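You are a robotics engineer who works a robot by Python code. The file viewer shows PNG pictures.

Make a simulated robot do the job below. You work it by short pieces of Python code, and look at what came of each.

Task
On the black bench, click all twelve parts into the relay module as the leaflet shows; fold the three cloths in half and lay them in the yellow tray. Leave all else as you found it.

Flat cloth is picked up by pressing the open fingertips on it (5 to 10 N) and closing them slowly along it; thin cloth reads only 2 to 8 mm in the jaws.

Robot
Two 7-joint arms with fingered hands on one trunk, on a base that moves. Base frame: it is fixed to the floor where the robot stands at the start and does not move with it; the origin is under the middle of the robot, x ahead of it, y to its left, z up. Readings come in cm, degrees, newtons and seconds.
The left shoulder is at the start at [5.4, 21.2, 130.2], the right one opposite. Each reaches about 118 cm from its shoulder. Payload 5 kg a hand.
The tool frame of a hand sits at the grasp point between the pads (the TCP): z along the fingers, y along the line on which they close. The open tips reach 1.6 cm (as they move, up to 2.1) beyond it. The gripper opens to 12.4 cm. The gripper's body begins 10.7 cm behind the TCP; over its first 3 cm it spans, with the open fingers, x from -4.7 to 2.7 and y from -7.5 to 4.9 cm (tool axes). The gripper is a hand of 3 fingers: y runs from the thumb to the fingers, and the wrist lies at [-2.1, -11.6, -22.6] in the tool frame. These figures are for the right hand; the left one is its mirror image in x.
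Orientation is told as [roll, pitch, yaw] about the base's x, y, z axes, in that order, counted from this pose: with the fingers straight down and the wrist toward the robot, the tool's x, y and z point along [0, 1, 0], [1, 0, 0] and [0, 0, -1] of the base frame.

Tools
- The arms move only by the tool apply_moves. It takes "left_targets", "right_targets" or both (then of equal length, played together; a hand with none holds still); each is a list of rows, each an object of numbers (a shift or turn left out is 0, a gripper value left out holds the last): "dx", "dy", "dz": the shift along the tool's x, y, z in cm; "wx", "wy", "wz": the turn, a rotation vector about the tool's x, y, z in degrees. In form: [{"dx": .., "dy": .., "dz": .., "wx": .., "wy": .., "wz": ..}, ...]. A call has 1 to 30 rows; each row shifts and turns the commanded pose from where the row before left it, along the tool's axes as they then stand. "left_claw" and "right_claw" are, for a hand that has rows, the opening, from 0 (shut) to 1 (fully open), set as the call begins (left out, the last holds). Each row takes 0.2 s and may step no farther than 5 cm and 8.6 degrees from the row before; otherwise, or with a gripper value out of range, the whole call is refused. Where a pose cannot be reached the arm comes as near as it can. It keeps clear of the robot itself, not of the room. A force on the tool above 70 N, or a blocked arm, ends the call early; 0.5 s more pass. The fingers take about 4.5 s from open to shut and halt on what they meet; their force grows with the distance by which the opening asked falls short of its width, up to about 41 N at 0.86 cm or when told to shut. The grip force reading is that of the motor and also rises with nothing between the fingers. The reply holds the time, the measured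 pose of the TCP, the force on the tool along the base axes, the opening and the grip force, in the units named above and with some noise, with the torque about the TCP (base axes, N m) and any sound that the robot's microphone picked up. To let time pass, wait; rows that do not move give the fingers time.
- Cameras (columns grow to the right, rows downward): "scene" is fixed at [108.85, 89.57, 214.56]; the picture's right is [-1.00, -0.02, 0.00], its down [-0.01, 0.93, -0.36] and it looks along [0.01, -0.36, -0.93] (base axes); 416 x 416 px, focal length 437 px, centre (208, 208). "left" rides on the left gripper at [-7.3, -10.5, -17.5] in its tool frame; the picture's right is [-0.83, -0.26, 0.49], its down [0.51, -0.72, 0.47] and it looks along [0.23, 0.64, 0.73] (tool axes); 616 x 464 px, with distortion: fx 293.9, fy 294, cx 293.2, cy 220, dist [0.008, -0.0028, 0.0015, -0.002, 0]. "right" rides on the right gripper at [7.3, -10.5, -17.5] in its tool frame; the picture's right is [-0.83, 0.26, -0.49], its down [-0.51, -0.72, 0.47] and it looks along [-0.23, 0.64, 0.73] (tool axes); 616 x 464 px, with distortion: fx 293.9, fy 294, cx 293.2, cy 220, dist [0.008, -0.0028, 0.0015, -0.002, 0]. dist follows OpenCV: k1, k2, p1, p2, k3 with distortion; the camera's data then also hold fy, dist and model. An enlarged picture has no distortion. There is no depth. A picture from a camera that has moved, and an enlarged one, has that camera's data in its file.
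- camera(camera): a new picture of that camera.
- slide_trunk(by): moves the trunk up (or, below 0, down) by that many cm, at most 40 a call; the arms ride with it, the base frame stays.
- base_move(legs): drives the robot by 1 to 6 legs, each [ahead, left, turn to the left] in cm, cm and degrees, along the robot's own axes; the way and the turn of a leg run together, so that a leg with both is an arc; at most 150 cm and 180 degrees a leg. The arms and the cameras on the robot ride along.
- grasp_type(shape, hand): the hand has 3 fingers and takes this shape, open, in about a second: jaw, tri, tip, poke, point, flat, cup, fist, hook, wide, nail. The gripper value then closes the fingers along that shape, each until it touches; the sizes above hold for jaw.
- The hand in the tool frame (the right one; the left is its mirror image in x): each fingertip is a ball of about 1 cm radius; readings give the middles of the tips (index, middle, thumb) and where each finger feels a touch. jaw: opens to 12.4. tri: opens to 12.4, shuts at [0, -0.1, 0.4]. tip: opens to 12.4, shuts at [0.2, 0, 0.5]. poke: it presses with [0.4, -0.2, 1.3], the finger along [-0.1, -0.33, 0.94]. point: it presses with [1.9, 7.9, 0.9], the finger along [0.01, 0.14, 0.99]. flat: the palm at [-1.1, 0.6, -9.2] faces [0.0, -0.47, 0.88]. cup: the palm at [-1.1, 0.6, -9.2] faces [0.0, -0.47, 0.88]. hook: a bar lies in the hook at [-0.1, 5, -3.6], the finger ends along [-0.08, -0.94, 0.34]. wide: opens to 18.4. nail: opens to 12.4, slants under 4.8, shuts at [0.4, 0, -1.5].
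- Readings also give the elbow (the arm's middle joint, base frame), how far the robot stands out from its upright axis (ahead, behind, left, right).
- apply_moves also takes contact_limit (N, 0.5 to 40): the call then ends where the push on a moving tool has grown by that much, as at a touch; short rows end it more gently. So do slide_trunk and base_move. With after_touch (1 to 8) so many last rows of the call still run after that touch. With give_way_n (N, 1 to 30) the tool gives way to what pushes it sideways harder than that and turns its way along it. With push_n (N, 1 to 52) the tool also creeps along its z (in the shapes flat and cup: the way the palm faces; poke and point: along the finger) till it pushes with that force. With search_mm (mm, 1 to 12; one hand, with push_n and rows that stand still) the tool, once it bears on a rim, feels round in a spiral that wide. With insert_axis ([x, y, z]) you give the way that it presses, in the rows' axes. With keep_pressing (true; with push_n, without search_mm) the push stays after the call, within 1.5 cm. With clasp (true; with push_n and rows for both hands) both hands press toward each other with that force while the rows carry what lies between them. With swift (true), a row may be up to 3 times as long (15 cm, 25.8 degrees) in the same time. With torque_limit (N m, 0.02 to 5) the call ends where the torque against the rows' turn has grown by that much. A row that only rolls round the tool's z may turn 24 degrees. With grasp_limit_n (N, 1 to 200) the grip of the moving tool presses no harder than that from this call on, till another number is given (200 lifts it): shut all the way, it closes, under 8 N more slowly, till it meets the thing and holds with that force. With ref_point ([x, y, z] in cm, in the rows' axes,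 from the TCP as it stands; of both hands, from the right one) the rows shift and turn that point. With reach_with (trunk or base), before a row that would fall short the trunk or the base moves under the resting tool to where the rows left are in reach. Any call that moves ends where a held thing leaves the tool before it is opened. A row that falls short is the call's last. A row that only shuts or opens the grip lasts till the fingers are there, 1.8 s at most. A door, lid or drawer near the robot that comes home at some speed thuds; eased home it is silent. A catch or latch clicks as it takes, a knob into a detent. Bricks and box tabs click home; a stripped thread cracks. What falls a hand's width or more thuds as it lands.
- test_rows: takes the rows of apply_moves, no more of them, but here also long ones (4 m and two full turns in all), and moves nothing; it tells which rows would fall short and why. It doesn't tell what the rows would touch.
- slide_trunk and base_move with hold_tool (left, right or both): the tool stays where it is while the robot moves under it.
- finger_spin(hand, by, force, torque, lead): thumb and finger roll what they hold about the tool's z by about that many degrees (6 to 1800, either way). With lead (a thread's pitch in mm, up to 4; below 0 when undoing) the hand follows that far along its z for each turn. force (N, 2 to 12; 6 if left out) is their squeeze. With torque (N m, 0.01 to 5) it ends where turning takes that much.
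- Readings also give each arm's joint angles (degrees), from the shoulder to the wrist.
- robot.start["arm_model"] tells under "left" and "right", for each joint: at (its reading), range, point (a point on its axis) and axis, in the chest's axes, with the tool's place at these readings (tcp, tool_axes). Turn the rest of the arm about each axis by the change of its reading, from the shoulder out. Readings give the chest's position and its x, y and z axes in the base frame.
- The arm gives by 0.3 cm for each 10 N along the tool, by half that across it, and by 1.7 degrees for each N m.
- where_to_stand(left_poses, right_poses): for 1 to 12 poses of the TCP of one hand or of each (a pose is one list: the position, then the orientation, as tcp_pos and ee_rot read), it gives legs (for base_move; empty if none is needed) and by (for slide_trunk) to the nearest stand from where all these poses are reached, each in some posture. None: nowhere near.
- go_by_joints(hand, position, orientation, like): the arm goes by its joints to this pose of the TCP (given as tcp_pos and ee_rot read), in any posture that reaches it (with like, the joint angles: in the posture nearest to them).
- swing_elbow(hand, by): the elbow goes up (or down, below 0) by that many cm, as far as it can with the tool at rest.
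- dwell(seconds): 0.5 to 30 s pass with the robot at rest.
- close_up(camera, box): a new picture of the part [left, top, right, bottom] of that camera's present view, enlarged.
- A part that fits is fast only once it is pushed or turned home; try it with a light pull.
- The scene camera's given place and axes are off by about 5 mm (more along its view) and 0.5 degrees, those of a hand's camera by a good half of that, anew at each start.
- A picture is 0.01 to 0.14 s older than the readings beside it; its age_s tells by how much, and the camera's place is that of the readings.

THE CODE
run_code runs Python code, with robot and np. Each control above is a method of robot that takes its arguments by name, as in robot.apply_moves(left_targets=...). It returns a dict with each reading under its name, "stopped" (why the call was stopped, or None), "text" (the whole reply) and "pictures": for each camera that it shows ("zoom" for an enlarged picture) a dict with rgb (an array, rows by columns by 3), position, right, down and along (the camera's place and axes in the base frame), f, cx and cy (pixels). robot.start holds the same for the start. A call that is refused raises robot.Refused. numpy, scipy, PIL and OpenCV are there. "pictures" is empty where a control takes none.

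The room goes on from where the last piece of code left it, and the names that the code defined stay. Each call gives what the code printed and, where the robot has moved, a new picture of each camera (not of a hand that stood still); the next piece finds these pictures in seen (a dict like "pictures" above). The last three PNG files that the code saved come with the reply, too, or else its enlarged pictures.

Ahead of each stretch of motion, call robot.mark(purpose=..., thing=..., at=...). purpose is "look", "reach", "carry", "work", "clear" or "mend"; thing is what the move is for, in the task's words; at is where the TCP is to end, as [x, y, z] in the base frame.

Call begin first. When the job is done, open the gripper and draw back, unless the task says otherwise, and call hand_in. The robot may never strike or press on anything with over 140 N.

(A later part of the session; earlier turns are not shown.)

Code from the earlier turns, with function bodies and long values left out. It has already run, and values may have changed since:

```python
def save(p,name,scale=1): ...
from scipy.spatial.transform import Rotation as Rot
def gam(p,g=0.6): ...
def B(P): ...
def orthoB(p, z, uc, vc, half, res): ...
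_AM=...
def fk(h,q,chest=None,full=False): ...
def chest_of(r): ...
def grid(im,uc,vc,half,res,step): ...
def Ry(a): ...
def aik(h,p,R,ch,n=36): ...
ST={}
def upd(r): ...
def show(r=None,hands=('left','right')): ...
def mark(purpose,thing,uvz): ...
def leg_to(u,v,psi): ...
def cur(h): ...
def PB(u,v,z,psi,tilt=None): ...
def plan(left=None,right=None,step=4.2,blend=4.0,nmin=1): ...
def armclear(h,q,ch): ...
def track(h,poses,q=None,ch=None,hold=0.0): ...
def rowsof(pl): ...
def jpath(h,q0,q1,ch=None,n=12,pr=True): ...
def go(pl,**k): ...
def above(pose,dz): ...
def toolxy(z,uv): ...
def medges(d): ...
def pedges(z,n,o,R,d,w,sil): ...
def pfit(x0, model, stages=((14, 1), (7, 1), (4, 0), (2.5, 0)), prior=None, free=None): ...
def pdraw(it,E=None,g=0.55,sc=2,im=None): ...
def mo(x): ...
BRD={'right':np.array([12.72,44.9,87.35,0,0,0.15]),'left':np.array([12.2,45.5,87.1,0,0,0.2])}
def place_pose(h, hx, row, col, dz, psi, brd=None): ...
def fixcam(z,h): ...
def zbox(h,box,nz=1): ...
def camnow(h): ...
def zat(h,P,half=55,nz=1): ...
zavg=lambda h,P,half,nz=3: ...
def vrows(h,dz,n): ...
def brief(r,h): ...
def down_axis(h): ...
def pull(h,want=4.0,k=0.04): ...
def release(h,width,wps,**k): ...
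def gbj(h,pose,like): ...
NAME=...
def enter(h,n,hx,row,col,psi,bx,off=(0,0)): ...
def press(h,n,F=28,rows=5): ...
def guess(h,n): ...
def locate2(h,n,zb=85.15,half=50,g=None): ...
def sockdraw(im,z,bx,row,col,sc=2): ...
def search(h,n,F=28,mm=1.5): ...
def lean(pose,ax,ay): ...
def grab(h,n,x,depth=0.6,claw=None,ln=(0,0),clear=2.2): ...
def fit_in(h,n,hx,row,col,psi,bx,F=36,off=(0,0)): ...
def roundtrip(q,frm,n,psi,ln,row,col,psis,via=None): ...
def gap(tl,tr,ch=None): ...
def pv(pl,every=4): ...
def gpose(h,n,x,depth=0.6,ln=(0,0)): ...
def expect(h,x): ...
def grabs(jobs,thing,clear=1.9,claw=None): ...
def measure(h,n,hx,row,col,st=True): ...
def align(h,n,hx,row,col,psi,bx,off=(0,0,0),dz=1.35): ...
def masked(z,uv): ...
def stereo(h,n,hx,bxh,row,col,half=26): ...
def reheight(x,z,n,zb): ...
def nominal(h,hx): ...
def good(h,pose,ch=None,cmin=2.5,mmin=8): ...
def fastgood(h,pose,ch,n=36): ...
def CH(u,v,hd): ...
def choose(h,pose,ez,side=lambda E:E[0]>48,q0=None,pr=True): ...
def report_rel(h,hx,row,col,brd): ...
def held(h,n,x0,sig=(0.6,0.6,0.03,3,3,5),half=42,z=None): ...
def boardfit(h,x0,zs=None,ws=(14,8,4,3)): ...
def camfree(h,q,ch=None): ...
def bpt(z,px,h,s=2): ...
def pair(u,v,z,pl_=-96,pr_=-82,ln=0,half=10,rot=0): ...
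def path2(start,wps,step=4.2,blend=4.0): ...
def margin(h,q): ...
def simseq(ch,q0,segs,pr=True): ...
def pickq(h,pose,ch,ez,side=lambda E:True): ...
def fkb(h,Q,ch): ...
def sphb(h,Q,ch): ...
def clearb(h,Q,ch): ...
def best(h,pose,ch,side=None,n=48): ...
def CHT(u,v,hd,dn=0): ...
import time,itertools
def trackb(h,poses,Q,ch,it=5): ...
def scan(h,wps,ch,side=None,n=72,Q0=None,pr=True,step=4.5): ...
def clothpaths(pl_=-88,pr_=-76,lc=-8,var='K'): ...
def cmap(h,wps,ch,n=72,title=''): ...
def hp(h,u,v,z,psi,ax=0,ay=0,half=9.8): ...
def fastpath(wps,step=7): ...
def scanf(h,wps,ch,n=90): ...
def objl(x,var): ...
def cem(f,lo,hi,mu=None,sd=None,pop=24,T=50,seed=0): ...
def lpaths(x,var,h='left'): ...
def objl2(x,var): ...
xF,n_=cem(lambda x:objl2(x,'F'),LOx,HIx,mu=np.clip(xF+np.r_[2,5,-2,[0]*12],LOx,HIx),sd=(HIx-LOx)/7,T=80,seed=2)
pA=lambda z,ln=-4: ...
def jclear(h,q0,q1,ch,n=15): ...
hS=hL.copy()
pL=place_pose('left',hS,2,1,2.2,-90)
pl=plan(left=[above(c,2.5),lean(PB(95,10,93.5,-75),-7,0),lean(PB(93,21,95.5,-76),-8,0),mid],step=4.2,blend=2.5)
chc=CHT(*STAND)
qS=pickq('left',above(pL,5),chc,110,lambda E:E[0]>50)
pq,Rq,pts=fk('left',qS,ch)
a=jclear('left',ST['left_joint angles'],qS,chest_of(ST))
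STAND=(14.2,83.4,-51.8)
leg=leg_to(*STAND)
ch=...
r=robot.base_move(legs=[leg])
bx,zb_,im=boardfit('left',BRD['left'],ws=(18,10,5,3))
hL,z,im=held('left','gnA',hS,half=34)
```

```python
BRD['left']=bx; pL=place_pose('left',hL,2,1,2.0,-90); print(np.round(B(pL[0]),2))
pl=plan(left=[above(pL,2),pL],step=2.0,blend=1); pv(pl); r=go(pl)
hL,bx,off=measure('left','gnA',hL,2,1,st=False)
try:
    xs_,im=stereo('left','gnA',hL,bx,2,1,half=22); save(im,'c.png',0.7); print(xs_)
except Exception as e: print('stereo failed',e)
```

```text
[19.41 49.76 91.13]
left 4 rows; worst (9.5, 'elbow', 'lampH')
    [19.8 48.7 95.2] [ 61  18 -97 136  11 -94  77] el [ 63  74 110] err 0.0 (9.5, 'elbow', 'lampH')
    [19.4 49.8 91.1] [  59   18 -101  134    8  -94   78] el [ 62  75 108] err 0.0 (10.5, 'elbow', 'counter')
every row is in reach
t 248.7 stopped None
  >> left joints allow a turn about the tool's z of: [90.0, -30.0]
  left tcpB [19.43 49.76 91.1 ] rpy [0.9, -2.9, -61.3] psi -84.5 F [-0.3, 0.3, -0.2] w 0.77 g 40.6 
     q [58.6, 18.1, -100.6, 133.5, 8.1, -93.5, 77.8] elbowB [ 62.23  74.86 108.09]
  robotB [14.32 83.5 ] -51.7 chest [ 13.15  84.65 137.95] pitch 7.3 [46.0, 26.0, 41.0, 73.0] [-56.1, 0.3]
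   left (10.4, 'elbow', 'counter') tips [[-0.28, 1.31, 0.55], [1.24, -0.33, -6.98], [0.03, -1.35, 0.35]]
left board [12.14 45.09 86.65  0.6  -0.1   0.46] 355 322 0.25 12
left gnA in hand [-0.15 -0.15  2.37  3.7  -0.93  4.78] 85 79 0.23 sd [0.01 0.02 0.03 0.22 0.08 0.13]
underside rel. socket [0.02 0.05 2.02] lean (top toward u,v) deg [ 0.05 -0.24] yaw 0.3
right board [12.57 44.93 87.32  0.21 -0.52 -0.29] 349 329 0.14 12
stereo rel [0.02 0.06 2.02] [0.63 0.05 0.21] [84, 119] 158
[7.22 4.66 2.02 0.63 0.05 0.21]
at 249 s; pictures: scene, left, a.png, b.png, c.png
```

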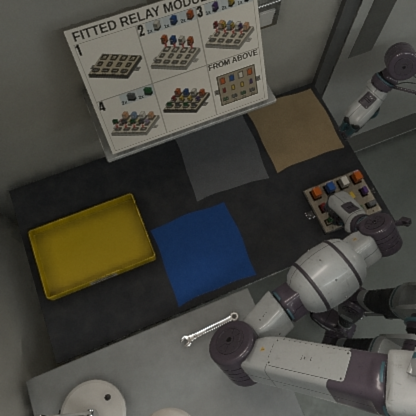

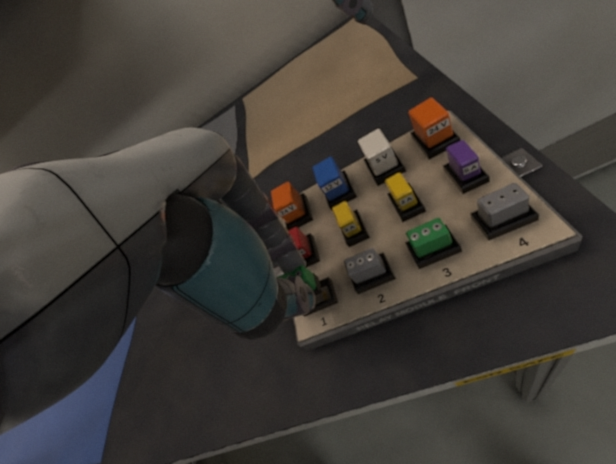

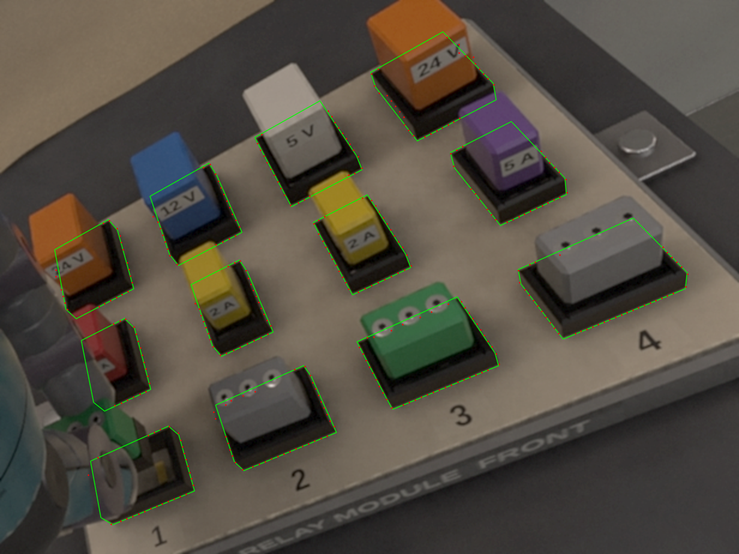

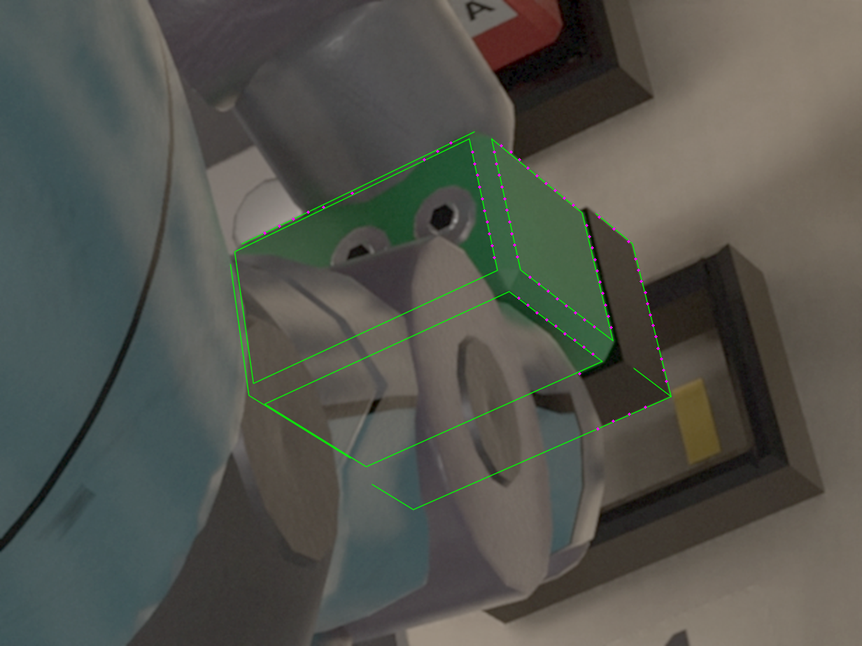

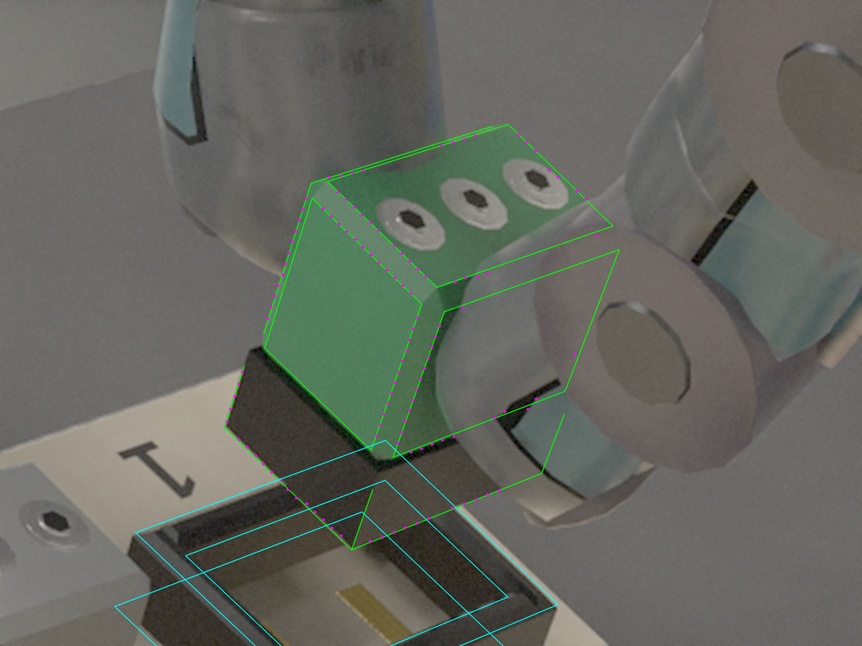

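```python
ok=fit_in('left','gnA',hL,2,1,-90,bx,F=34,off=(0,0.03))
```

```text
t 251.1 stopped: stopped in row 9 (left hand): the force on the tool changed by as much as was asked; the commanded pose now lies on the row's line, as far along as the tool got | ["stopped in row 9 (left hand): the force on the tool changed by as much as was asked; the commanded pose now lies on the row's line, as far along as the tool got"]
   tcp [19.36 49.74 89.82] [0.8, -3.2, -61.8] F [0.5, -1.0, 1.7] None T [-0.06, -0.06, 0.03] w 0.77 g 41.0 touch [[-0.23, 0.85, 0.27], None, [-0.1, -0.66, 0.28]]
underside rel. socket [-0.06 -0.    0.74] lean (top toward u,v) deg [0.11 0.07] yaw -0.2
t 252.3 stopped: None | ['heard: snap']
   tcp [19.34 49.75 89.14] [0.5, -3.7, -61.8] F [0.8, 3.1, 33.2] [0.97, 1.51, 18.9] T [-0.16, -0.06, 0.09] w 0.82 g 41.3 touch [[-0.21, 0.81, 0.42], None, [0.03, -0.58, 0.26]]
underside rel. socket [-0.09 -0.01  0.06] lean (top toward u,v) deg [0.37 0.59] yaw -0.2
t 253.6 stopped: None | []
   tcp [19.37 49.72 89.25] [0.8, -3.4, -61.8] F [-1.0, 0.2, -6.8] [-0.44, -0.08, -5.66] T [-0.1, -0.07, 0.04] w 0.78 g 41.3 touch [[-0.23, 0.83, 0.36], None, [0.03, -0.6, 0.3]]
   rose 0.11 for 1.64 asked
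holds
at 254 s; pictures: scene, left
```

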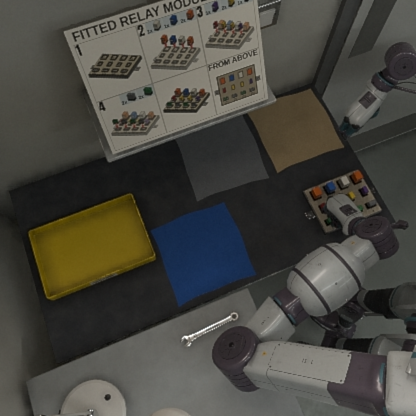

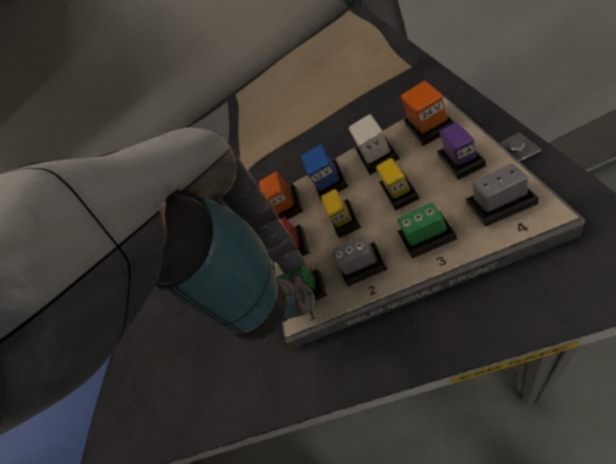

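```python
ch=chest_of(ST)
def PP(u,v,z,l=(-93,0,0),r=(-83,0,0),half=9.7,rot=0):
    a=np.radians(rot); d=np.array([np.cos(a),np.sin(a)])*half
    return {'left':lean(PB(u+d[0],v+d[1],z,l[0]+rot),l[1],l[2]),'right':lean(PB(u-d[0],v-d[1]-0.3,z+0.2,r[0]+rot),r[1],r[2])}
def gapb(QL,QR,ch):
    out=[]
    for h,Q in (('left',QL),('right',QR)):
        P,rad,nm,E=sphb(h,Q,ch); p,R,_,_=fkb(h,Q,ch)
        ex=[(p,3.0,'tips'),(p+R@np.array([0,4.5,-6.5]),3.5,'kn'),(p+R@np.array([0,-4,-6]),3.0,'th')]
        out.append((np.concatenate([P]+[e[0][:,None] for e in ex],1),np.r_[rad,[e[1] for e in ex]],nm+[e[2] for e in ex]))
    d=np.linalg.norm(out[0][0][:,:,None]-out[1][0][:,None],axis=-1)-out[0][1][:,None]-out[1][1]
    k,i,j=np.unravel_index(d.argmin(),d.shape); return round(d.min(),1),out[0][2][i],out[1][2][j],int(k)
def sim2(start,wps,q0,ch,step=4.2,blend=4,pr=1):
    pl=path2(start,wps,step,blend); T={}
    for h in pl:
        T[h]=trackb(h,pl[h],[q0[h]],ch)[:,0]; c,nm,E=clearb(h,T[h],ch); lo,hi=_AM[h]['rg'].T; mg=np.minimum(T[h]-lo,hi-T[h]); k=c.argmin(); j=np.unravel_index(mg.argmin(),mg.shape)
        if pr: print('  %-5s clear %.1f %s @%d/%d'%(h,c[k],nm[k],k,len(c)),'marg %.0f j%d @%d'%(mg.min(),j[1]+1,j[0]),'q4 %.0f..%.0f'%(T[h][:,3].min(),T[h][:,3].max()),'end',np.round(T[h][-1]).astype(int),np.round(E[-1]).astype(int))
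    if pr: print('  gap',gapb(T['left'],T['right'],ch))
    return {h:T[h][-1] for h in T}
TL=dict(l=(-88,-22,0),r=(-76,-20,0))
pick=PP(59.25,43.5,86.6)
carry=[PP(61,39,100.5,(-92,2,0),(-82,-8,0)),PP(75,29,101.5,(-90,-10,0),(-79,-14,0)),PP(90,24,100.5,**TL)]
lay=[PP(90,23.5,97,**TL),PP(90,34,88,(-88,-17,0),(-78,-17,0))]
for lz in (102.5,103.5,104.5):
  for rz in ((110,116,122) if lz==103.5 else (116,)):
    q0={'left':pickq('left',pick['left'],ch,lz,lambda E:E[0]>52),'right':pickq('right',pick['right'],ch,rz,lambda E:E[1]<50)}
    print(lz,rz,np.round(q0['left']),np.round(q0['right']),camfree('left',q0['left'])[1:],camfree('right',q0['right'])[1:]); q1=sim2(pick,carry,q0,ch); q2=sim2(carry[-1],lay,q1,ch)
```

```text
102.5 116 [ 31.  37. -31. 100.  50. -65. -11.] [  69.   23.  -97.  111.   28. -103.  120.] (1.8, 10.6) (-8.5, 6.6)
  left  clear 3.8 ('elbow', 'lampH') @11/14 marg 31 j4 @13 q4 33..101 end [ 68  20 -19  33  74 -53 -59] [ 69  73 119]
  right clear 2.5 ('fore', 'shelf') @8/14 marg 5 j6 @3 q4 59..115 end [ 85  -2 -96  59  24 -81  97] [ 31  37 127]
  gap (np.float64(2.3), 'cam', 'cam', 0)
  left  clear 4.4 ('elbow', 'lampH') @3/7 marg 27 j4 @1 q4 29..41 end [ 56  26 -18  41  75 -53 -62] [ 68  81 111]
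  right clear 5.6 ('palm', 'shelf') @0/7 marg 14 j2 @6 q4 54..58 end [ 76  -9 -99  54  21 -83 105] [ 33  43 120]
  gap (np.float64(3.3), 'cam', 'cam', 6)
103.5 110 [ 32.  39. -33. 100.  51. -63.  -9.] [  59.   23.  -85.  111.   19. -108.  110.] (1.4, 10.7) (-8.3, 6.8)
  left  clear 3.2 ('elbow', 'lampH') @11/14 marg 31 j4 @13 q4 33..101 end [ 68  21 -21  33  76 -52 -59] [ 69  74 119]
  right clear 4.2 ('fore', 'shelf') @8/14 marg 0 j6 @3 q4 59..115 end [ 79  -2 -85  59  14 -83  91] [ 30  38 123]
  gap (np.float64(2.3), 'cam', 'cam', 0)
  left  clear 4.0 ('elbow', 'lampH') @3/7 marg 27 j4 @1 q4 29..41 end [ 56  26 -20  41  77 -52 -61] [ 68  81 112]
  right clear 5.6 ('palm', 'shelf') @0/7 marg 14 j2 @6 q4 54..58 end [ 70  -9 -89  54  10 -84 100] [ 32  44 116]
  gap (np.float64(3.3), 'cam', 'cam', 6)
103.5 116 [ 32.  39. -33. 100.  51. -63.  -9.] [  69.   23.  -97.  111.   28. -103.  120.] (1.4, 10.7) (-8.5, 6.6)
  left  clear 3.2 ('elbow', 'lampH') @11/14 marg 31 j4 @13 q4 33..101 end [ 68  21 -21  33  76 -52 -59] [ 69  74 119]
  right clear 2.5 ('fore', 'shelf') @8/14 marg 5 j6 @3 q4 59..115 end [ 85  -2 -96  59  24 -81  97] [ 31  37 127]
  gap (np.float64(2.3), 'cam', 'cam', 0)
  left  clear 4.0 ('elbow', 'lampH') @3/7 marg 27 j4 @1 q4 29..41 end [ 56  26 -20  41  77 -52 -61] [ 68  81 112]
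  right clear 5.6 ('palm', 'shelf') @0/7 marg 14 j2 @6 q4 54..58 end [ 76  -9 -99  54  21 -83 105] [ 33  43 120]
  gap (np.float64(3.3), 'cam', 'cam', 6)
103.5 122 [ 32.  39. -33. 100.  51. -63.  -9.] [  78.   21. -106.  111.   35.  -99.  128.] (1.4, 10.7) (-8.5, 6.6)
  left  clear 3.2 ('elbow', 'lampH') @11/14 marg 31 j4 @13 q4 33..101 end [ 68  21 -21  33  76 -52 -59] [ 69  74 119]
  right clear 2.0 ('fore', 'shelf') @8/14 marg 10 j6 @3 q4 59..115 end [  89   -3 -104   59   31  -79  102] [ 31  37 130]
  gap (np.float64(2.3), 'cam', 'cam', 0)
  left  clear 4.0 ('elbow', 'lampH') @3/7 marg 27 j4 @1 q4 29..41 end [ 56  26 -20  41  77 -52 -61] [ 68  81 112]
  right clear 5.6 ('palm', 'shelf') @0/7 marg 13 j2 @6 q4 54..58 end [  80  -10 -107   54   29  -81  109] [ 34  43 123]
  gap (np.float64(3.3), 'cam', 'cam', 6)
104.5 116 [ 34.  40. -36. 100.  52. -62.  -8.] [  69.   23.  -97.  111.   28. -103.  120.] (1.1, 10.7) (-8.5, 6.6)
  left  clear 2.7 ('elbow', 'lampH') @10/14 marg 31 j4 @13 q4 33..101 end [ 68  22 -23  33  77 -52 -59] [ 69  74 119]
  right clear 2.5 ('fore', 'shelf') @8/14 marg 5 j6 @3 q4 59..115 end [ 85  -2 -96  59  24 -81  97] [ 31  37 127]
  gap (np.float64(2.3), 'cam', 'cam', 0)
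  left  clear 3.7 ('elbow', 'lampH') @3/7 marg 27 j4 @1 q4 29..41 end [ 56  27 -22  41  79 -52 -61] [ 69  81 112]
  right clear 5.6 ('palm', 'shelf') @0/7 marg 14 j2 @6 q4 54..58 end [ 76  -9 -99  54  21 -83 105] [ 33  43 120]
  gap (np.float64(3.3), 'cam', 'cam', 6)
at 254 s; pictures: none, as the robot has not moved
```

```python
def sweep(h,pose,ch,n=180):
    Q,m,S,E,Wr=aik(h,pose[0],pose[1],ch,n); return Q,m,B(E)
def eval2(start,wps,q0,ch,step=6.5,detail=False):
    T={};sc_=[]
    ps={h:[] for h in start}; prev=start
    for w in wps:
        n=max(1,int(np.ceil(max(np.linalg.norm(w[h][0]-prev[h][0]) for h in w)/step)))
        for h in w:
            (p0,Ra),(p1,Rb)=prev[h],w[h]; rv=Rot.from_matrix(Rb@Ra.T).as_rotvec(); t=(np.arange(n)+1)/n; RR=Rot.from_rotvec(t[:,None]*rv).as_matrix()@Ra
            ps[h]+=[(p0+a*(p1-p0),r) for a,r in zip(t,RR)]
        prev=w
    for h in start:
        T[h]=np.concatenate([[q0[h]],trackb(h,ps[h],[q0[h]],ch,it=3)[:,0]]); c,nm,E=clearb(h,T[h],ch); lo,hi=_AM[h]['rg'].T; mg=np.minimum(T[h]-lo,hi-T[h]); mg[:,3]=np.minimum(T[h][:,3]-22,143-T[h][:,3])
        sc_+=[c.min(),mg.min()/1.8]
    sc_.append(gapb(T['left'],T['right'],ch)[0]+3.2)
    return np.array(sc_),{h:T[h][-1] for h in T}
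def blueway(x):
    lz,rz,v1,z1,lp1,la1,ly1,rp1,ra1,v2,lp2,la2,rp2,ra2,v3,lp3,la3,ly3,rp3,ra3,ry3,lp4,rp4,la4=x
    T3=dict(l=(lp3,la3,ly3),r=(rp3,ra3,ry3))
    return [PP(62,v1,z1,(lp1,la1,ly1),(rp1,ra1,0)),PP(76,v2,101.5,(lp2,la2,(ly1+ly3)/2),(rp2,ra2,ry3/2)),PP(90,v3,100.5,**T3),PP(90,v3-0.5,97,**T3),PP(90,34,88,(lp4,la4,ly3/2),(rp4,la4,ry3/2))]
SW={h:sweep(h,pick[h],ch) for h in pick}
def qat(SWh,z,side):
    Q,m,E=SWh; i=np.where(side(E)&(Q[:,0]<110)&(m>0))[0]; i=i[np.argsort(E[i,2])]; return np.array([np.interp(z,E[i,2],Q[i,k]) for k in range(7)])
def fblue(x):
    q0={'left':qat(SW['left'],x[0],lambda E:E[:,0]>50),'right':qat(SW['right'],x[1],lambda E:E[:,1]<52)}
    s,_=eval2(pick,blueway(x),q0,ch); pen=0.0006*(sum((x[i]+90)**2 for i in (4,7,10,12,15,18,21,22))+sum(x[i]**2 for i in (6,17,20))+(x[5]-x[8])**2+(x[11]-x[13])**2+(x[16]-x[19])**2)
    return min(s.min(),6)+0.1*np.minimum(s,7).mean()-pen,np.round(s,1)
lo=np.array([101.5,104,33,99,-105,-20,-10,-95,-25,27,-105,-28,-95,-28,23.5,-100,-30,-10,-92,-30,-10,-100,-92,-20.]); hi=np.array([106,122,42,101,-80,10,10,-70,5,35,-78,5,-70,5,25,-75,-5,10,-68,-5,10,-78,-70,-10.])
xb,n_=cem(fblue,lo,hi,pop=40,T=100); print(n_,np.round(xb,1),fblue(xb))
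```

```text
2960 [102.6 112.4  35.2 100.8 -91.9  10.   -6.2 -76.4   4.6  32.3 -89.2 -26.5 -78.4 -27.5  24.8 -84.3 -28.5   4.7 -85.9 -25.9  10.  -87.4 -84.8 -18.1] (np.float64(5.174462025392187), array([ 5.2, 11.7,  5. ,  5. ,  5.2]))
at 254 s; pictures: none, as the robot has not moved
```

```python
q0={'left':qat(SW['left'],xb[0],lambda E:E[:,0]>50),'right':qat(SW['right'],xb[1],lambda E:E[:,1]<52)}
hov=PP(59.25,43.5,93.5)
qh={h:trackb(h,[above(pick[h],3),hov[h]],[q0[h]],ch,it=8)[-1,0] for h in q0}; print({h:np.round(qh[h]) for h in qh})
upL=above(cur('left'),7); qL=trackb('left',[above(cur('left'),3),upL],[ST['left_joint angles']],ch,it=8)[-1,0]; qR=np.array(ST['right_joint angles'])
print('cartesian'); sim2({'left':upL,'right':cur('right')},[hov],{'left':qL,'right':qR},ch)
print('joint left'); jpath('left',qL,qh['left'],ch,n=7)
print('joint right'); jpath('right',qR,qh['right'],ch,n=9)
t=np.linspace(0,1,12)[:,None]; print(gapb(np.tile(qh['left'],(12,1)),qR+t*(qh['right']-qR),ch))
```

```text
{'left': array([ 34.,  38., -28., 105.,  52., -72.,  -8.]), 'right': array([  67.,   23.,  -86.,  116.,   27., -112.,  114.])}
cartesian
  left  clear -5.5 ('fore', 'lampH') @12/16 marg 6 j4 @1 q4 105..138 end [ 80  56 -94 105  65 -39  16] [ 78  97 129]
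  right clear -0.7 ('elbow', 'board') @12/16 marg 2 j6 @15 q4 116..137 end [  25    3  -42  116  -24 -113   60] [ 8 57 93]
  gap (np.float64(2.3), 'cam', 'cam', 15)
joint left
    [19.4 49.7 96.2] [  1.  -3. -62.] el [ 62.  73. 109.] (10.6, 'elbow', 'lampH')
    [24.3 45.6 95.7] [  2.   1. -64.] el [ 63.  77. 107.] (9.7, 'elbow', 'counter')
    [30.9 42.3 95. ] [  2.   4. -65.] el [ 64.  81. 106.] (8.3, 'elbow', 'counter')
    [38.9 40.3 94.3] [  1.   6. -67.] el [ 64.  85. 105.] (7.3, 'elbow', 'counter')
    [48.1 39.7 93.7] [ -0.   6. -69.] el [ 65.  89. 104.] (6.7, 'elbow', 'counter')
    [58.2 40.7 93.4] [ -1.   4. -70.] el [ 65.  93. 104.] (6.5, 'elbow', 'counter')
    [68.9 43.5 93.5] [  0.   0. -70.] el [ 66.  97. 104.] (5.2, 'fore', 'lampH')
joint right
    [ 3.  27.8 96.2] [-0. -0. 38.] el [-42.  51. 119.] (16.2, 'palm', 'relays')
    [ 6.5 31.9 91.8] [13.  5. 27.] el [-38.  50. 113.] (11.3, 'palm', 'relays')
    [12.2 35.8 88.8] [23. 13. 18.] el [-33.  48. 108.] (7.1, 'palm', 'relays')
    [19.1 39.4 87.3] [27. 23. 10.] el [-27.  46. 105.] (3.8, 'palm', 'relays')
    [26.3 42.4 87. ] [24. 32. -1.] el [-20.  42. 103.] (5.5, 'palm', 'relays')
    [33.2 44.7 87.5] [ 14.  36. -16.] el [-13.  39. 103.] (7.3, 'palm', 'bench')
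    [39.4 45.8 88.6] [  2.  31. -34.] el [ -5.  35. 105.] (8.8, 'elbow', 'relays')
    [44.9 45.4 90.5] [ -4.  18. -49.] el [  3.  32. 109.] (12.1, 'elbow', 'relays')
    [49.5 43.2 93.7] [ -0.  -0. -60.] el [  9.  30. 115.] (11.4, 'fore', 'shelf')
(np.float64(2.3), 'cam', 'cam', 11)
at 254 s; pictures: none, as the robot has not moved
```

```python
res=[]
for (mu,mv,mz,mp) in itertools.product((3,10,18),(28,34),(101,104),(15,-10,-35)):
    m_=PB(mu,mv,mz,mp); qm=trackb('right',fastpath([cur('right'),m_],3),[qR],ch,it=6)[-1,0]
    for hz in (93.7,97):
        qe=trackb('right',[above(pick['right'],3),above(pick['right'],hz-86.8)],[q0['right']],ch,it=8)[-1,0]
        Q=qm+np.linspace(0,1,25)[:,None]*(qe-qm); c,nm,E=clearb('right',Q,ch); P=B(fkb('right',Q,ch)[0]); near_=(P[:,0]<28)
        res.append((round(min(P[near_,2].min()-90,P[:,2].min()-86),1),round(c.min(),1),round(P[:,2].min(),1),mu,mv,mz,mp,hz,np.round(qm).astype(int).tolist(),round(np.abs(qe-qm).max())))
res.sort(reverse=True)
for r_ in res[:14]: print(*r_)
```

```text
8.6 10.4 95.9 18 34 104 -35 97 [0, 62, -1, 145, 46, -76, 32] 83
7.7 7.6 95.2 18 28 104 -35 97 [4, 66, -3, 138, 51, -71, 29] 84
7.2 10.8 93.2 18 34 104 -35 93.7 [0, 62, -1, 145, 46, -76, 32] 85
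7.0 10.4 95.3 18 34 101 -35 97 [-3, 57, -2, 144, 42, -75, 29] 84
6.8 7.9 92.8 18 28 104 -35 93.7 [4, 66, -3, 138, 51, -71, 29] 85
6.6 10.4 94.2 18 34 104 -10 97 [-1, 70, -1, 139, 67, -62, 5] 108
6.4 9.0 94.6 18 28 101 -35 97 [1, 61, -2, 136, 48, -71, 26] 87
6.3 10.1 92.9 18 34 101 -35 93.7 [-3, 57, -2, 144, 42, -75, 29] 85
6.3 8.8 95.4 10 34 104 -35 97 [-25, 57, 26, 147, 53, -72, 20] 110
6.0 6.5 96.0 3 34 104 -35 97 [-36, 48, 42, 147, 61, -72, 6] 126
5.9 7.8 93.8 18 34 104 15 97 [9, 71, -8, 133, 87, -64, -27] 140
5.9 7.3 93.7 18 28 104 -10 97 [5, 72, -4, 132, 73, -60, -1] 115
5.6 10.5 91.8 18 34 104 -10 93.7 [-1, 70, -1, 139, 67, -62, 5] 109
5.6 9.3 92.5 18 28 101 -35 93.7 [1, 61, -2, 136, 48, -71, 26] 88
at 254 s; pictures: none, as the robot has not moved
```

```python
m_=PB(15,28,104,-18)
pl=plan(left=[upL],right=[m_],step=4.0); pv(pl)
tr=track('right',pl['right']); qm=tr[-1][0]; print(jclear('right',qm,qh['right'],ch,n=25))
rows=rowsof(pl); rows['left_targets']=[{}]+rows['left_targets']; rows['right_targets']=rows['right_targets']+[{}]
print(len(rows['left_targets']))
mark('clear',NAME['gnA'],B(upL[0]))
r=robot.apply_moves(**rows,left_claw=2.3/12.4); show(r,['left','right'])
a=jclear('left',ST['left_joint angles'],qh['left'],chest_of(ST)); print(a)
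if not r['stopped'] and a[0]>4:
    mark('reach','blue cloth',B(hov['left'][0]))
    r=gbj('left',hov['left'],qh['left'])
jpath('right',ST['right_joint angles'],qh['right'],n=9)
```

```text
left 7 rows; worst (9.2, 'palm', 'board')
    [19.4 49.7 89.7] [  57   19 -101  132    6  -92   77] el [ 62  76 107] err 0.0 (9.2, 'palm', 'board')
    [19.4 49.7 94.8] [ 59  17 -97 136  11 -97  76] el [ 62  74 109] err 0.0 (10.7, 'elbow', 'lampH')
    [19.4 49.7 96.2] [ 60  17 -96 137  12 -98  76] el [ 62  73 109] err 0.0 (10.6, 'elbow', 'lampH')
right 7 rows; worst (11.7, 'palm', 'shelf')
    [ 3.8 27.7 96.8] [-27  62  26 122  93 -68 -52] el [-42  51 119] err 0.0 (16.7, 'palm', 'relays')
    [ 12.6  27.9 102.4] [-16  69  16 132  74 -60  -8] el [-40  45 121] err 0.0 (14.1, 'palm', 'shelf')
    [ 15.  28. 104.] [ -9  71   9 134  68 -61   5] el [-39  43 122] err 0.0 (11.7, 'palm', 'shelf')
gap 11.7
every row is in reach
(np.float64(8.815510688132441), ('wrist', 'shelf'), np.float64(91.02943443566488))
8
t 256.5 stopped None
  >> left joints allow a turn about the tool's z of: [280.0, -20.0]
  >> right joints allow a turn about the tool's z of: [80.0, -200.0]
  left tcpB [19.37 49.72 96.44] rpy [0.7, -3.3, -61.8] psi -85.0 F [-0.6, 0.4, -0.6] w 2.3 g 0.0 
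     q [59.6, 16.9, -95.3, 137.6, 12.4, -98.6, 75.3] elbowB [ 62.    73.53 108.69]
  right tcpB [ 14.98  27.97 103.91] rpy [-0.1, 0.3, 5.3] psi -17.9 F [-0.2, 0.0, 0.0] w 2.35 g 0.1 
     q [-8.5, 70.2, 9.1, 134.4, 67.7, -61.3, 5.2] elbowB [-38.45  42.94 121.6 ]
  robotB [14.32 83.5 ] -51.7 chest [ 13.14  84.64 137.95] pitch 7.4 [50.0, 26.0, 40.0, 76.0] [-56.1, 0.2]
(np.float64(6.812651852309659), ('elbow', 'counter'), np.float64(93.29905808664228))
t 259.6 stopped None
  left tcpB [68.96 43.51 93.45] rpy [-0.1, 0.2, -69.7] psi -92.9 F [-0.6, 0.7, -0.1] w 2.29 g 0.1 
     q [34.4, 38.0, -28.7, 105.0, 52.1, -71.6, -7.3] elbowB [ 65.77  97.28 104.6 ]
  robotB [14.32 83.5 ] -51.7 chest [ 13.16  84.62 137.95] pitch 7.4 [71.0, 26.0, 59.0, 76.0] [-56.1, 0.2]
   (5.1, 'fore', 'lampH')
    [ 15.   28.  103.9] [-0.  0.  5.] el [-39.  43. 122.] (11.7, 'palm', 'shelf')
    [17.2 29.8 99.5] [ 8.  6. -5.] el [-36.  43. 117.] (11.0, 'palm', 'shelf')
    [21.2 32.3 96. ] [ 14.  12. -14.] el [-31.  41. 112.] (11.1, 'palm', 'shelf')
    [26.2 35.1 93.4] [ 16.  18. -21.] el [-26.  40. 109.] (10.9, 'wrist', 'shelf')
    [31.7 38.1 91.8] [ 15.  23. -28.] el [-19.  37. 107.] (8.8, 'wrist', 'shelf')
    [37.1 40.8 91.1] [ 10.  25. -37.] el [-12.  35. 106.] (11.6, 'wrist', 'shelf')
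    [41.9 42.8 91.1] [  5.  21. -45.] el [ -5.  33. 108.] (11.7, 'elbow', 'relays')
    [46.  43.7 91.9] [  0.  13. -53.] el [  3.  31. 111.] (12.4, 'fore', 'shelf')
    [49.5 43.2 93.6] [ -0.   0. -60.] el [  9.  30. 115.] (11.4, 'fore', 'shelf')
at 260 s; pictures: scene, right, left
```

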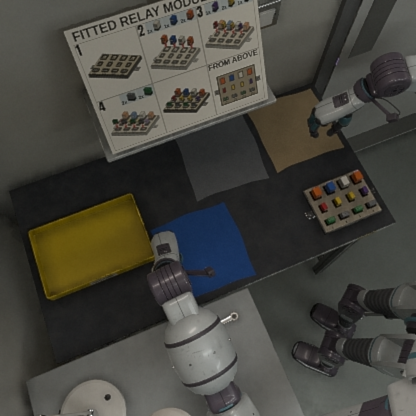

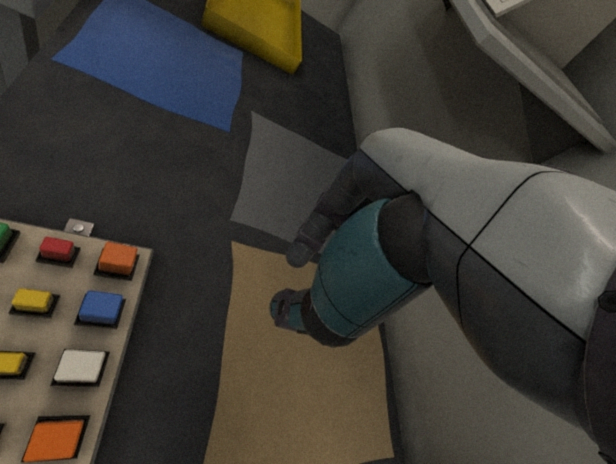

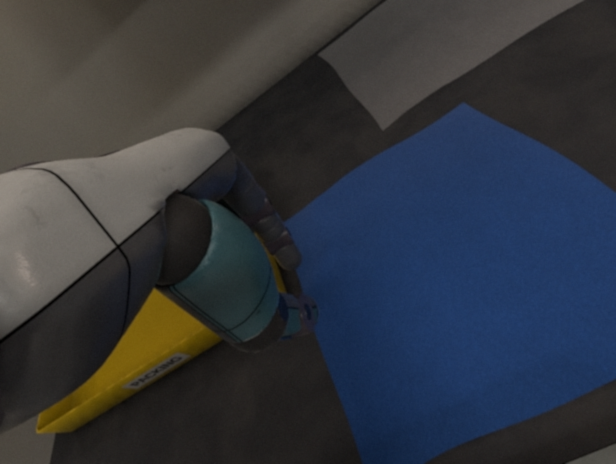

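```python
def fullcam(h):
    p=robot.camera(camera=h)['pictures'][h]; c=camnow(h); c['rgb']=p['rgb']; return c
cR=fullcam('right'); cL=fullcam('left')
def orth(c,z,uc,vc,half,res=0.1,step=5,g=0.6):
    c2=dict(c); c2['rgb']=gam(c['rgb'],g); return grid(orthoB(c2,z,uc,vc,half,res),uc,vc,half,res,step)
save(orth(cR,85.3,37,25,38,0.08),'a.png'); save(orth(cL,85.15,52,33,30,0.07),'b.png')
```

```text
at 260 s; pictures: a.png, b.png
```

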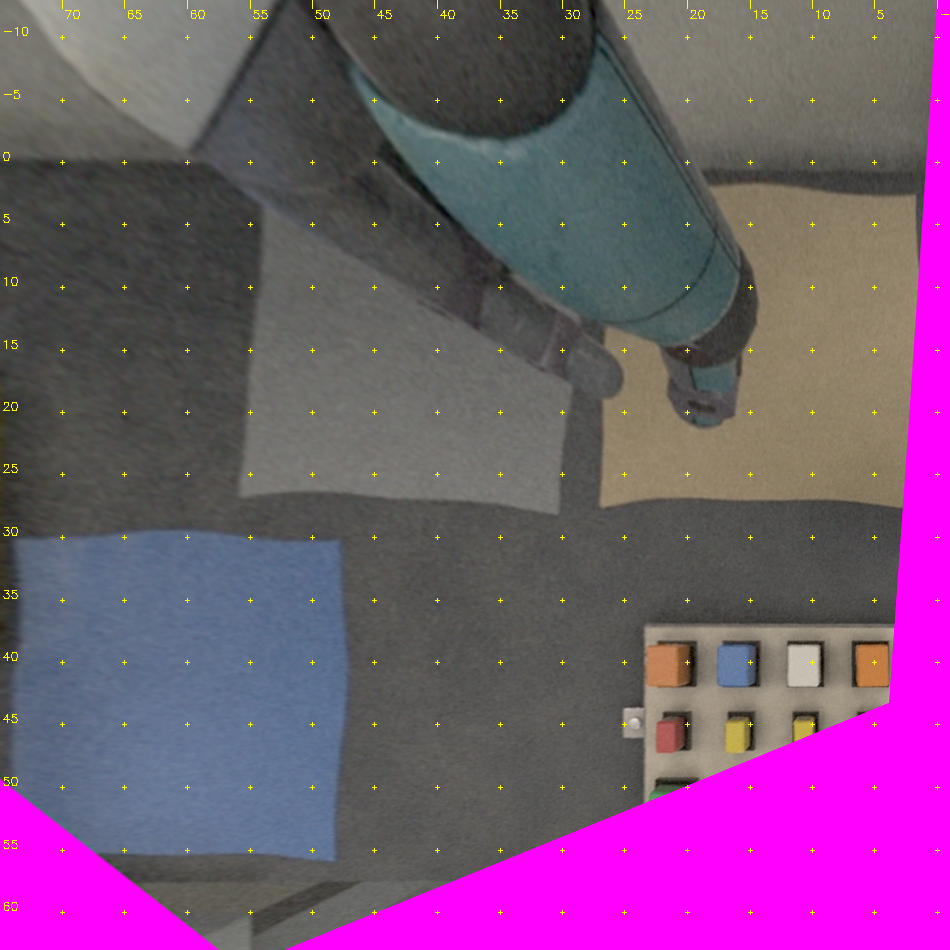

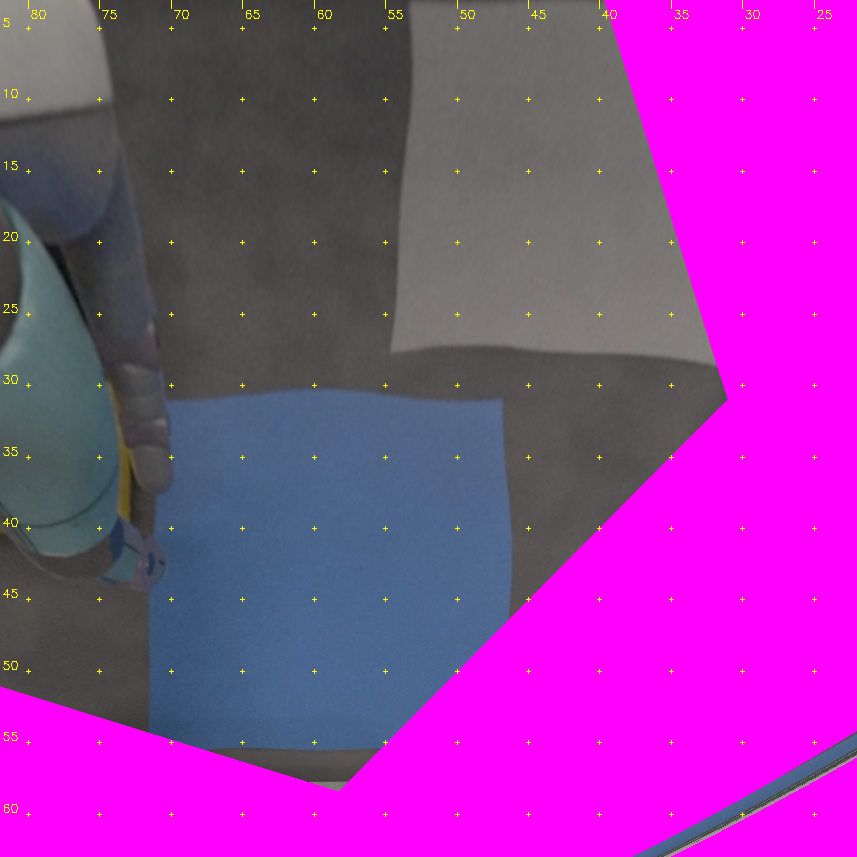

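```python
mark('reach','blue cloth',B(hov['right'][0]))
r=gbj('right',hov['right'],qh['right'])
if not r['stopped']:
    r=robot.grasp_type(shape='jaw',hand='left'); upd(r)
    r=robot.grasp_type(shape='jaw',hand='right'); show(r,['left','right']); print(ST['left_fingertips'],ST['right_fingertips'])
cR=fullcam('right'); cL=fullcam('left')
save(np.hstack([orth(cL,85.15,59,43,17,0.06),orth(cR,85.3,59,43,17,0.06)]),'a.png')
```

```text
t 264.7 stopped None
  right tcpB [49.55 43.15 93.72] rpy [0.0, 0.2, -60.0] psi -83.2 F [0.1, -0.2, -0.2] w 2.35 g 0.1 
     q [68.4, 23.4, -88.1, 115.5, 29.2, -110.7, 115.3] elbowB [  9.66  29.06 116.01]
  robotB [14.32 83.5 ] -51.7 chest [ 13.11  84.68 138.01] pitch 7.2 [71.0, 26.0, 59.0, 44.0] [-56.1, 0.2]
   (10.7, 'fore', 'shelf')
t 266.5 stopped None
  left tcpB [68.91 43.51 93.49] rpy [-0.1, 0.2, -69.6] psi -92.8 F [-0.4, 0.5, -0.2] w 11.94 g 0.1 
     q [34.3, 38.0, -28.8, 104.9, 52.0, -71.6, -7.2] elbowB [ 65.78  97.27 104.7 ]
  right tcpB [49.54 43.19 93.68] rpy [0.0, 0.3, -59.9] psi -83.1 F [0.0, -0.1, -0.3] w 11.38 g 0.0 
     q [68.4, 23.5, -88.0, 115.5, 29.2, -110.7, 115.2] elbowB [  9.66  29.06 116.01]
  robotB [14.32 83.5 ] -51.7 chest [ 13.11  84.69 138.01] pitch 7.2 [74.0, 26.0, 59.0, 44.0] [-56.1, 0.2]
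[[-0.86, 7.06, 0.39], [1.57, 7.24, 0.51], [-0.03, -7.19, 0.15]] [[0.8, 6.89, 0.37], [-1.6, 6.51, 0.58], [-0.02, -7.13, 0.26]]
at 267 s; pictures: scene, right, left, a.png
```

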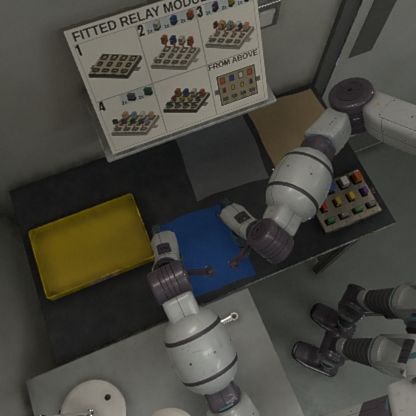

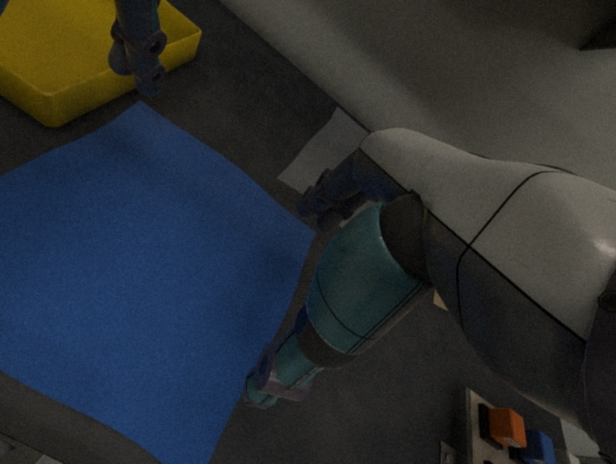

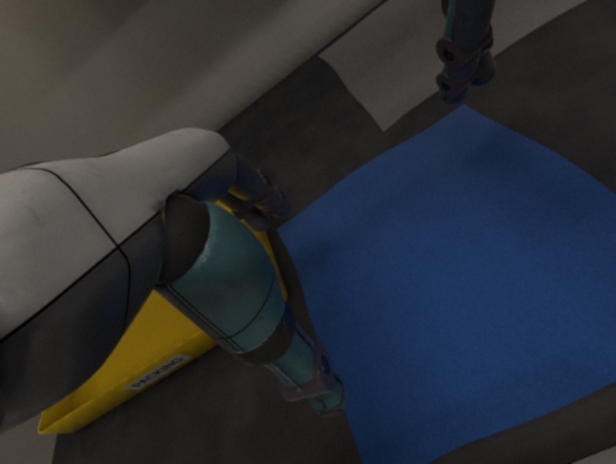

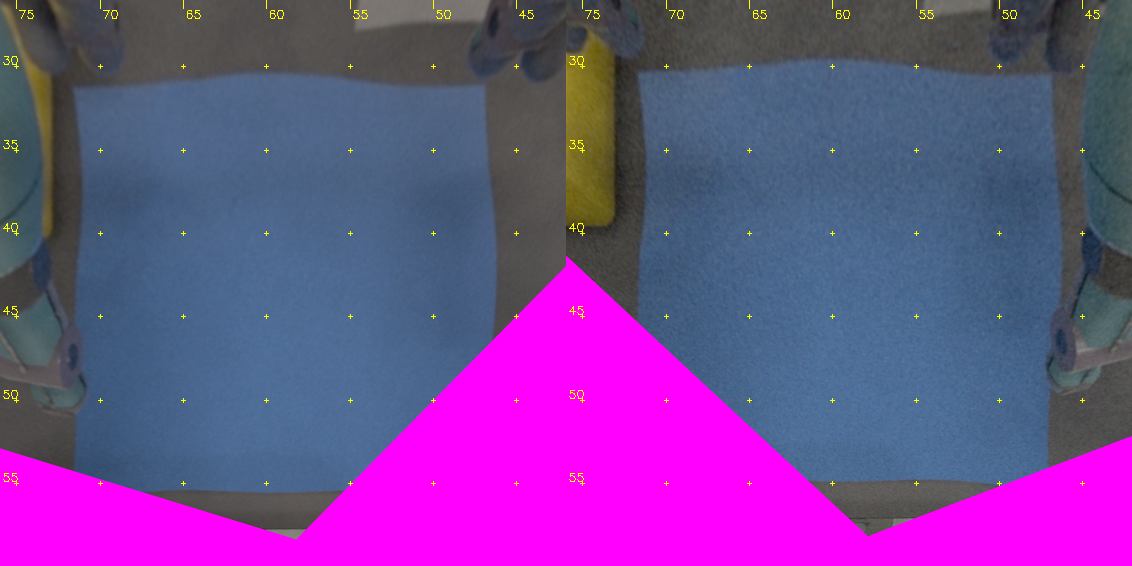

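```python
def two(pl,claw=None,extra=0,**k):
    rows=rowsof(pl)
    for h in pl:
        rows[h+'_targets']+=[{}]*extra
        if claw is not None: rows[h+'_claw']=claw/12.4
    r=robot.apply_moves(**rows,**k); rep(r); return r
def rep(r):
    upd(r); print('t',r['time'],'stopped',r['stopped'],[l for l in r['text'].split('\n') if 'heard' in l or 'short' in l])
    for h in ('left','right'):
        print('  %-5s'%h,np.round(B(cur(h)[0]),2),'F',ST[h+'_ft_force'],'T',ST[h+'_ft_torque'],'w',ST[h+'_width'],'g',ST[h+'_grip_force'],'el',np.round(B(np.array(ST[h+'_elbow']))),np.round(ST[h+'_joint angles']).astype(int),armclear(h,ST[h+'_joint angles'],chest_of(ST)))
        print('        tips',ST[h+'_fingertips'],'touch',r.get(h+'_touch'))
g={'left':lean(PB(68.6,43.3,87.1,-93),-1.5,0),'right':lean(PB(49.1,42.8,87.3,-83),-2,0)}
pl=plan(left=[g['left']],right=[g['right']],step=0.62); print(len(pl['left'])); pv(pl,every=20)
mark('reach','blue cloth',B(g['left'][0]))
r=two(pl,claw=4.5)
if not r['stopped']:
    mark('work','blue cloth',B(g['left'][0])-[0,0,0.5])
    r=robot.apply_moves(left_targets=[{}]*3,right_targets=[{}]*3,push_n=7); rep(r)
```

```text
13
left 13 rows; worst (5.0, 'elbow', 'counter')
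    [68.9 43.5 93.3] [ 34  38 -29 105  52 -71  -7] el [ 66  97 105] err 0.0 (5.2, 'fore', 'lampH')
    [68.6 43.3 87.1] [ 30  37 -30 101  50 -64 -11] el [ 64  98 103] err 0.0 (5.0, 'elbow', 'counter')
right 13 rows; worst (9.8, 'palm', 'bench')
    [49.5 43.2 93.5] [  68   24  -88  115   29 -110  115] el [ 10  29 116] err 0.0 (10.8, 'fore', 'shelf')
    [49.1 42.8 87.3] [  65   23  -93  112   23 -106  117] el [  9  30 114] err 0.0 (9.8, 'palm', 'bench')
gap 2.2
every row is in reach
t 271.8 stopped None []
  left  [68.64 43.23 87.14] F [-0.3, 0.3, -0.6] T [-0.1, -0.04, 0.03] w 4.45 g 0.1 el [ 64.  98. 103.] [ 30  37 -30 101  50 -64 -11] (5.1, 'elbow', 'counter')
        tips [[-0.94, 3.22, 0.53], [1.43, 3.21, 0.47], [0.0, -3.37, 0.27]] touch None
  right [49.11 42.77 87.39] F [-0.1, 0.1, -0.2] T [-0.03, -0.04, 0.0] w 4.42 g 0.1 el [  9.  30. 114.] [  65   23  -92  112   23 -106  116] (9.9, 'palm', 'bench')
        tips [[0.83, 3.21, 0.48], [-1.67, 3.18, 0.46], [0.06, -3.32, 0.5]] touch None
t 273.0 stopped None []
  left  [68.58 43.25 86.57] F [0.6, 0.8, 10.1] T [0.22, 0.19, -0.03] w 4.46 g 0.1 el [ 64.  98. 103.] [ 30  37 -30 100  50 -64 -11] (5.0, 'elbow', 'counter')
        tips [[-0.94, 3.22, 0.53], [1.43, 3.21, 0.47], [0.0, -3.37, 0.27]] touch [None, None, [-0.44, -3.71, 1.55]]
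  right [49.13 42.82 86.68] F [-0.2, -0.8, 5.0] T [0.21, 0.09, 0.04] w 4.43 g 0.2 el [  9.  30. 113.] [  65   23  -93  111   22 -106  116] (9.2, 'palm', 'bench')
        tips [[0.83, 3.21, 0.48], [-1.67, 3.18, 0.46], [0.06, -3.32, 0.5]] touch [None, None, [0.49, -3.8, 1.57]]
at 273 s; pictures: scene, right, left
```

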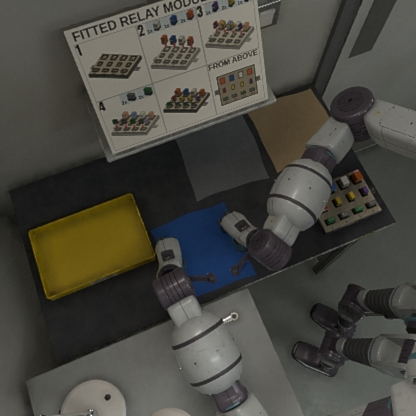

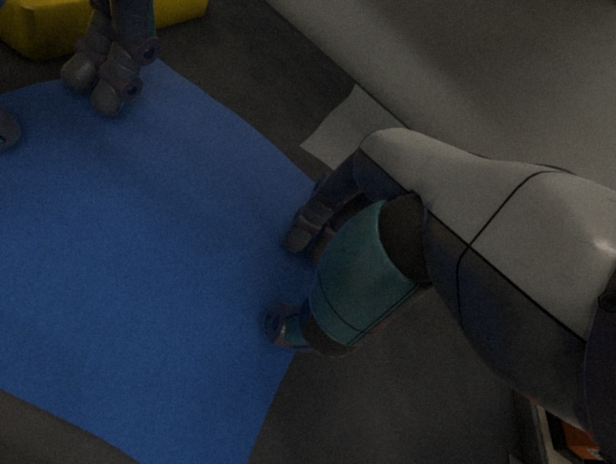

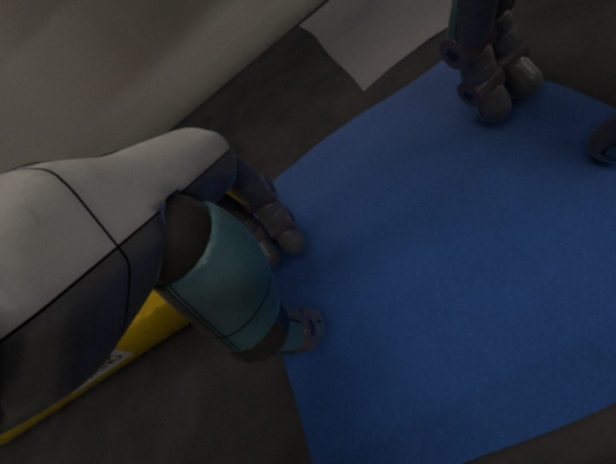

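```python
def cop(h):
    # centre of pressure in tool x,y from the wrist reading (relative to the free-air zero)
    p,R=cur(h); F=R.T@(np.array(ST[h+'_ft_force'])-F0[h][0]); T=R.T@(np.array(ST[h+'_ft_torque'])-F0[h][1])*100; z=1.5
    return np.round([(z*F[0]-T[1])/F[2],(T[0]+z*F[1])/F[2],-F[2]],2)
F0={'left':(np.array([-0.4,0.4,-0.4]),np.array([-0.1,-0.04,0.03])),'right':(np.array([-0.1,0,-0.2]),np.array([-0.03,-0.04,0]))}
print(cop('left'),cop('right'))
r=robot.apply_moves(left_targets=[{'wx':1.0},{'wx':1.0},{},{}],right_targets=[{'wx':1.2},{'wx':1.2},{},{}],push_n=7); rep(r); print(cop('left'),cop('right'))
```

```text
[-1.2  -3.65 10.49] [ 0.36 -5.5   5.18]
t 274.0 stopped None []
  left  [68.6  43.2  86.52] F [-0.6, -0.2, 4.3] T [-0.15, -0.04, 0.02] w 4.54 g 0.0 el [ 64.  98. 103.] [ 31  36 -31 100  50 -65 -11] (5.1, 'elbow', 'counter')
        tips [[-0.94, 3.22, 0.53], [1.43, 3.21, 0.47], [0.02, -3.37, 0.36]] touch [[-1.45, 3.4, 1.62], None, [-0.53, -3.85, 1.59]]
  right [49.2  42.8  86.57] F [0.5, -0.4, 4.3] T [-0.04, -0.03, 0.04] w 4.58 g 0.0 el [  8.  30. 113.] [  64   24  -92  111   24 -104  116] (9.0, 'palm', 'bench')
        tips [[0.83, 3.21, 0.48], [-1.67, 3.18, 0.46], [0.01, -3.35, 0.32]] touch [None, None, [0.3, -3.76, 1.63]]
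[-0.24  0.85  4.7 ] [-0.42 -0.15  4.5 ]
at 274 s; pictures: scene
```

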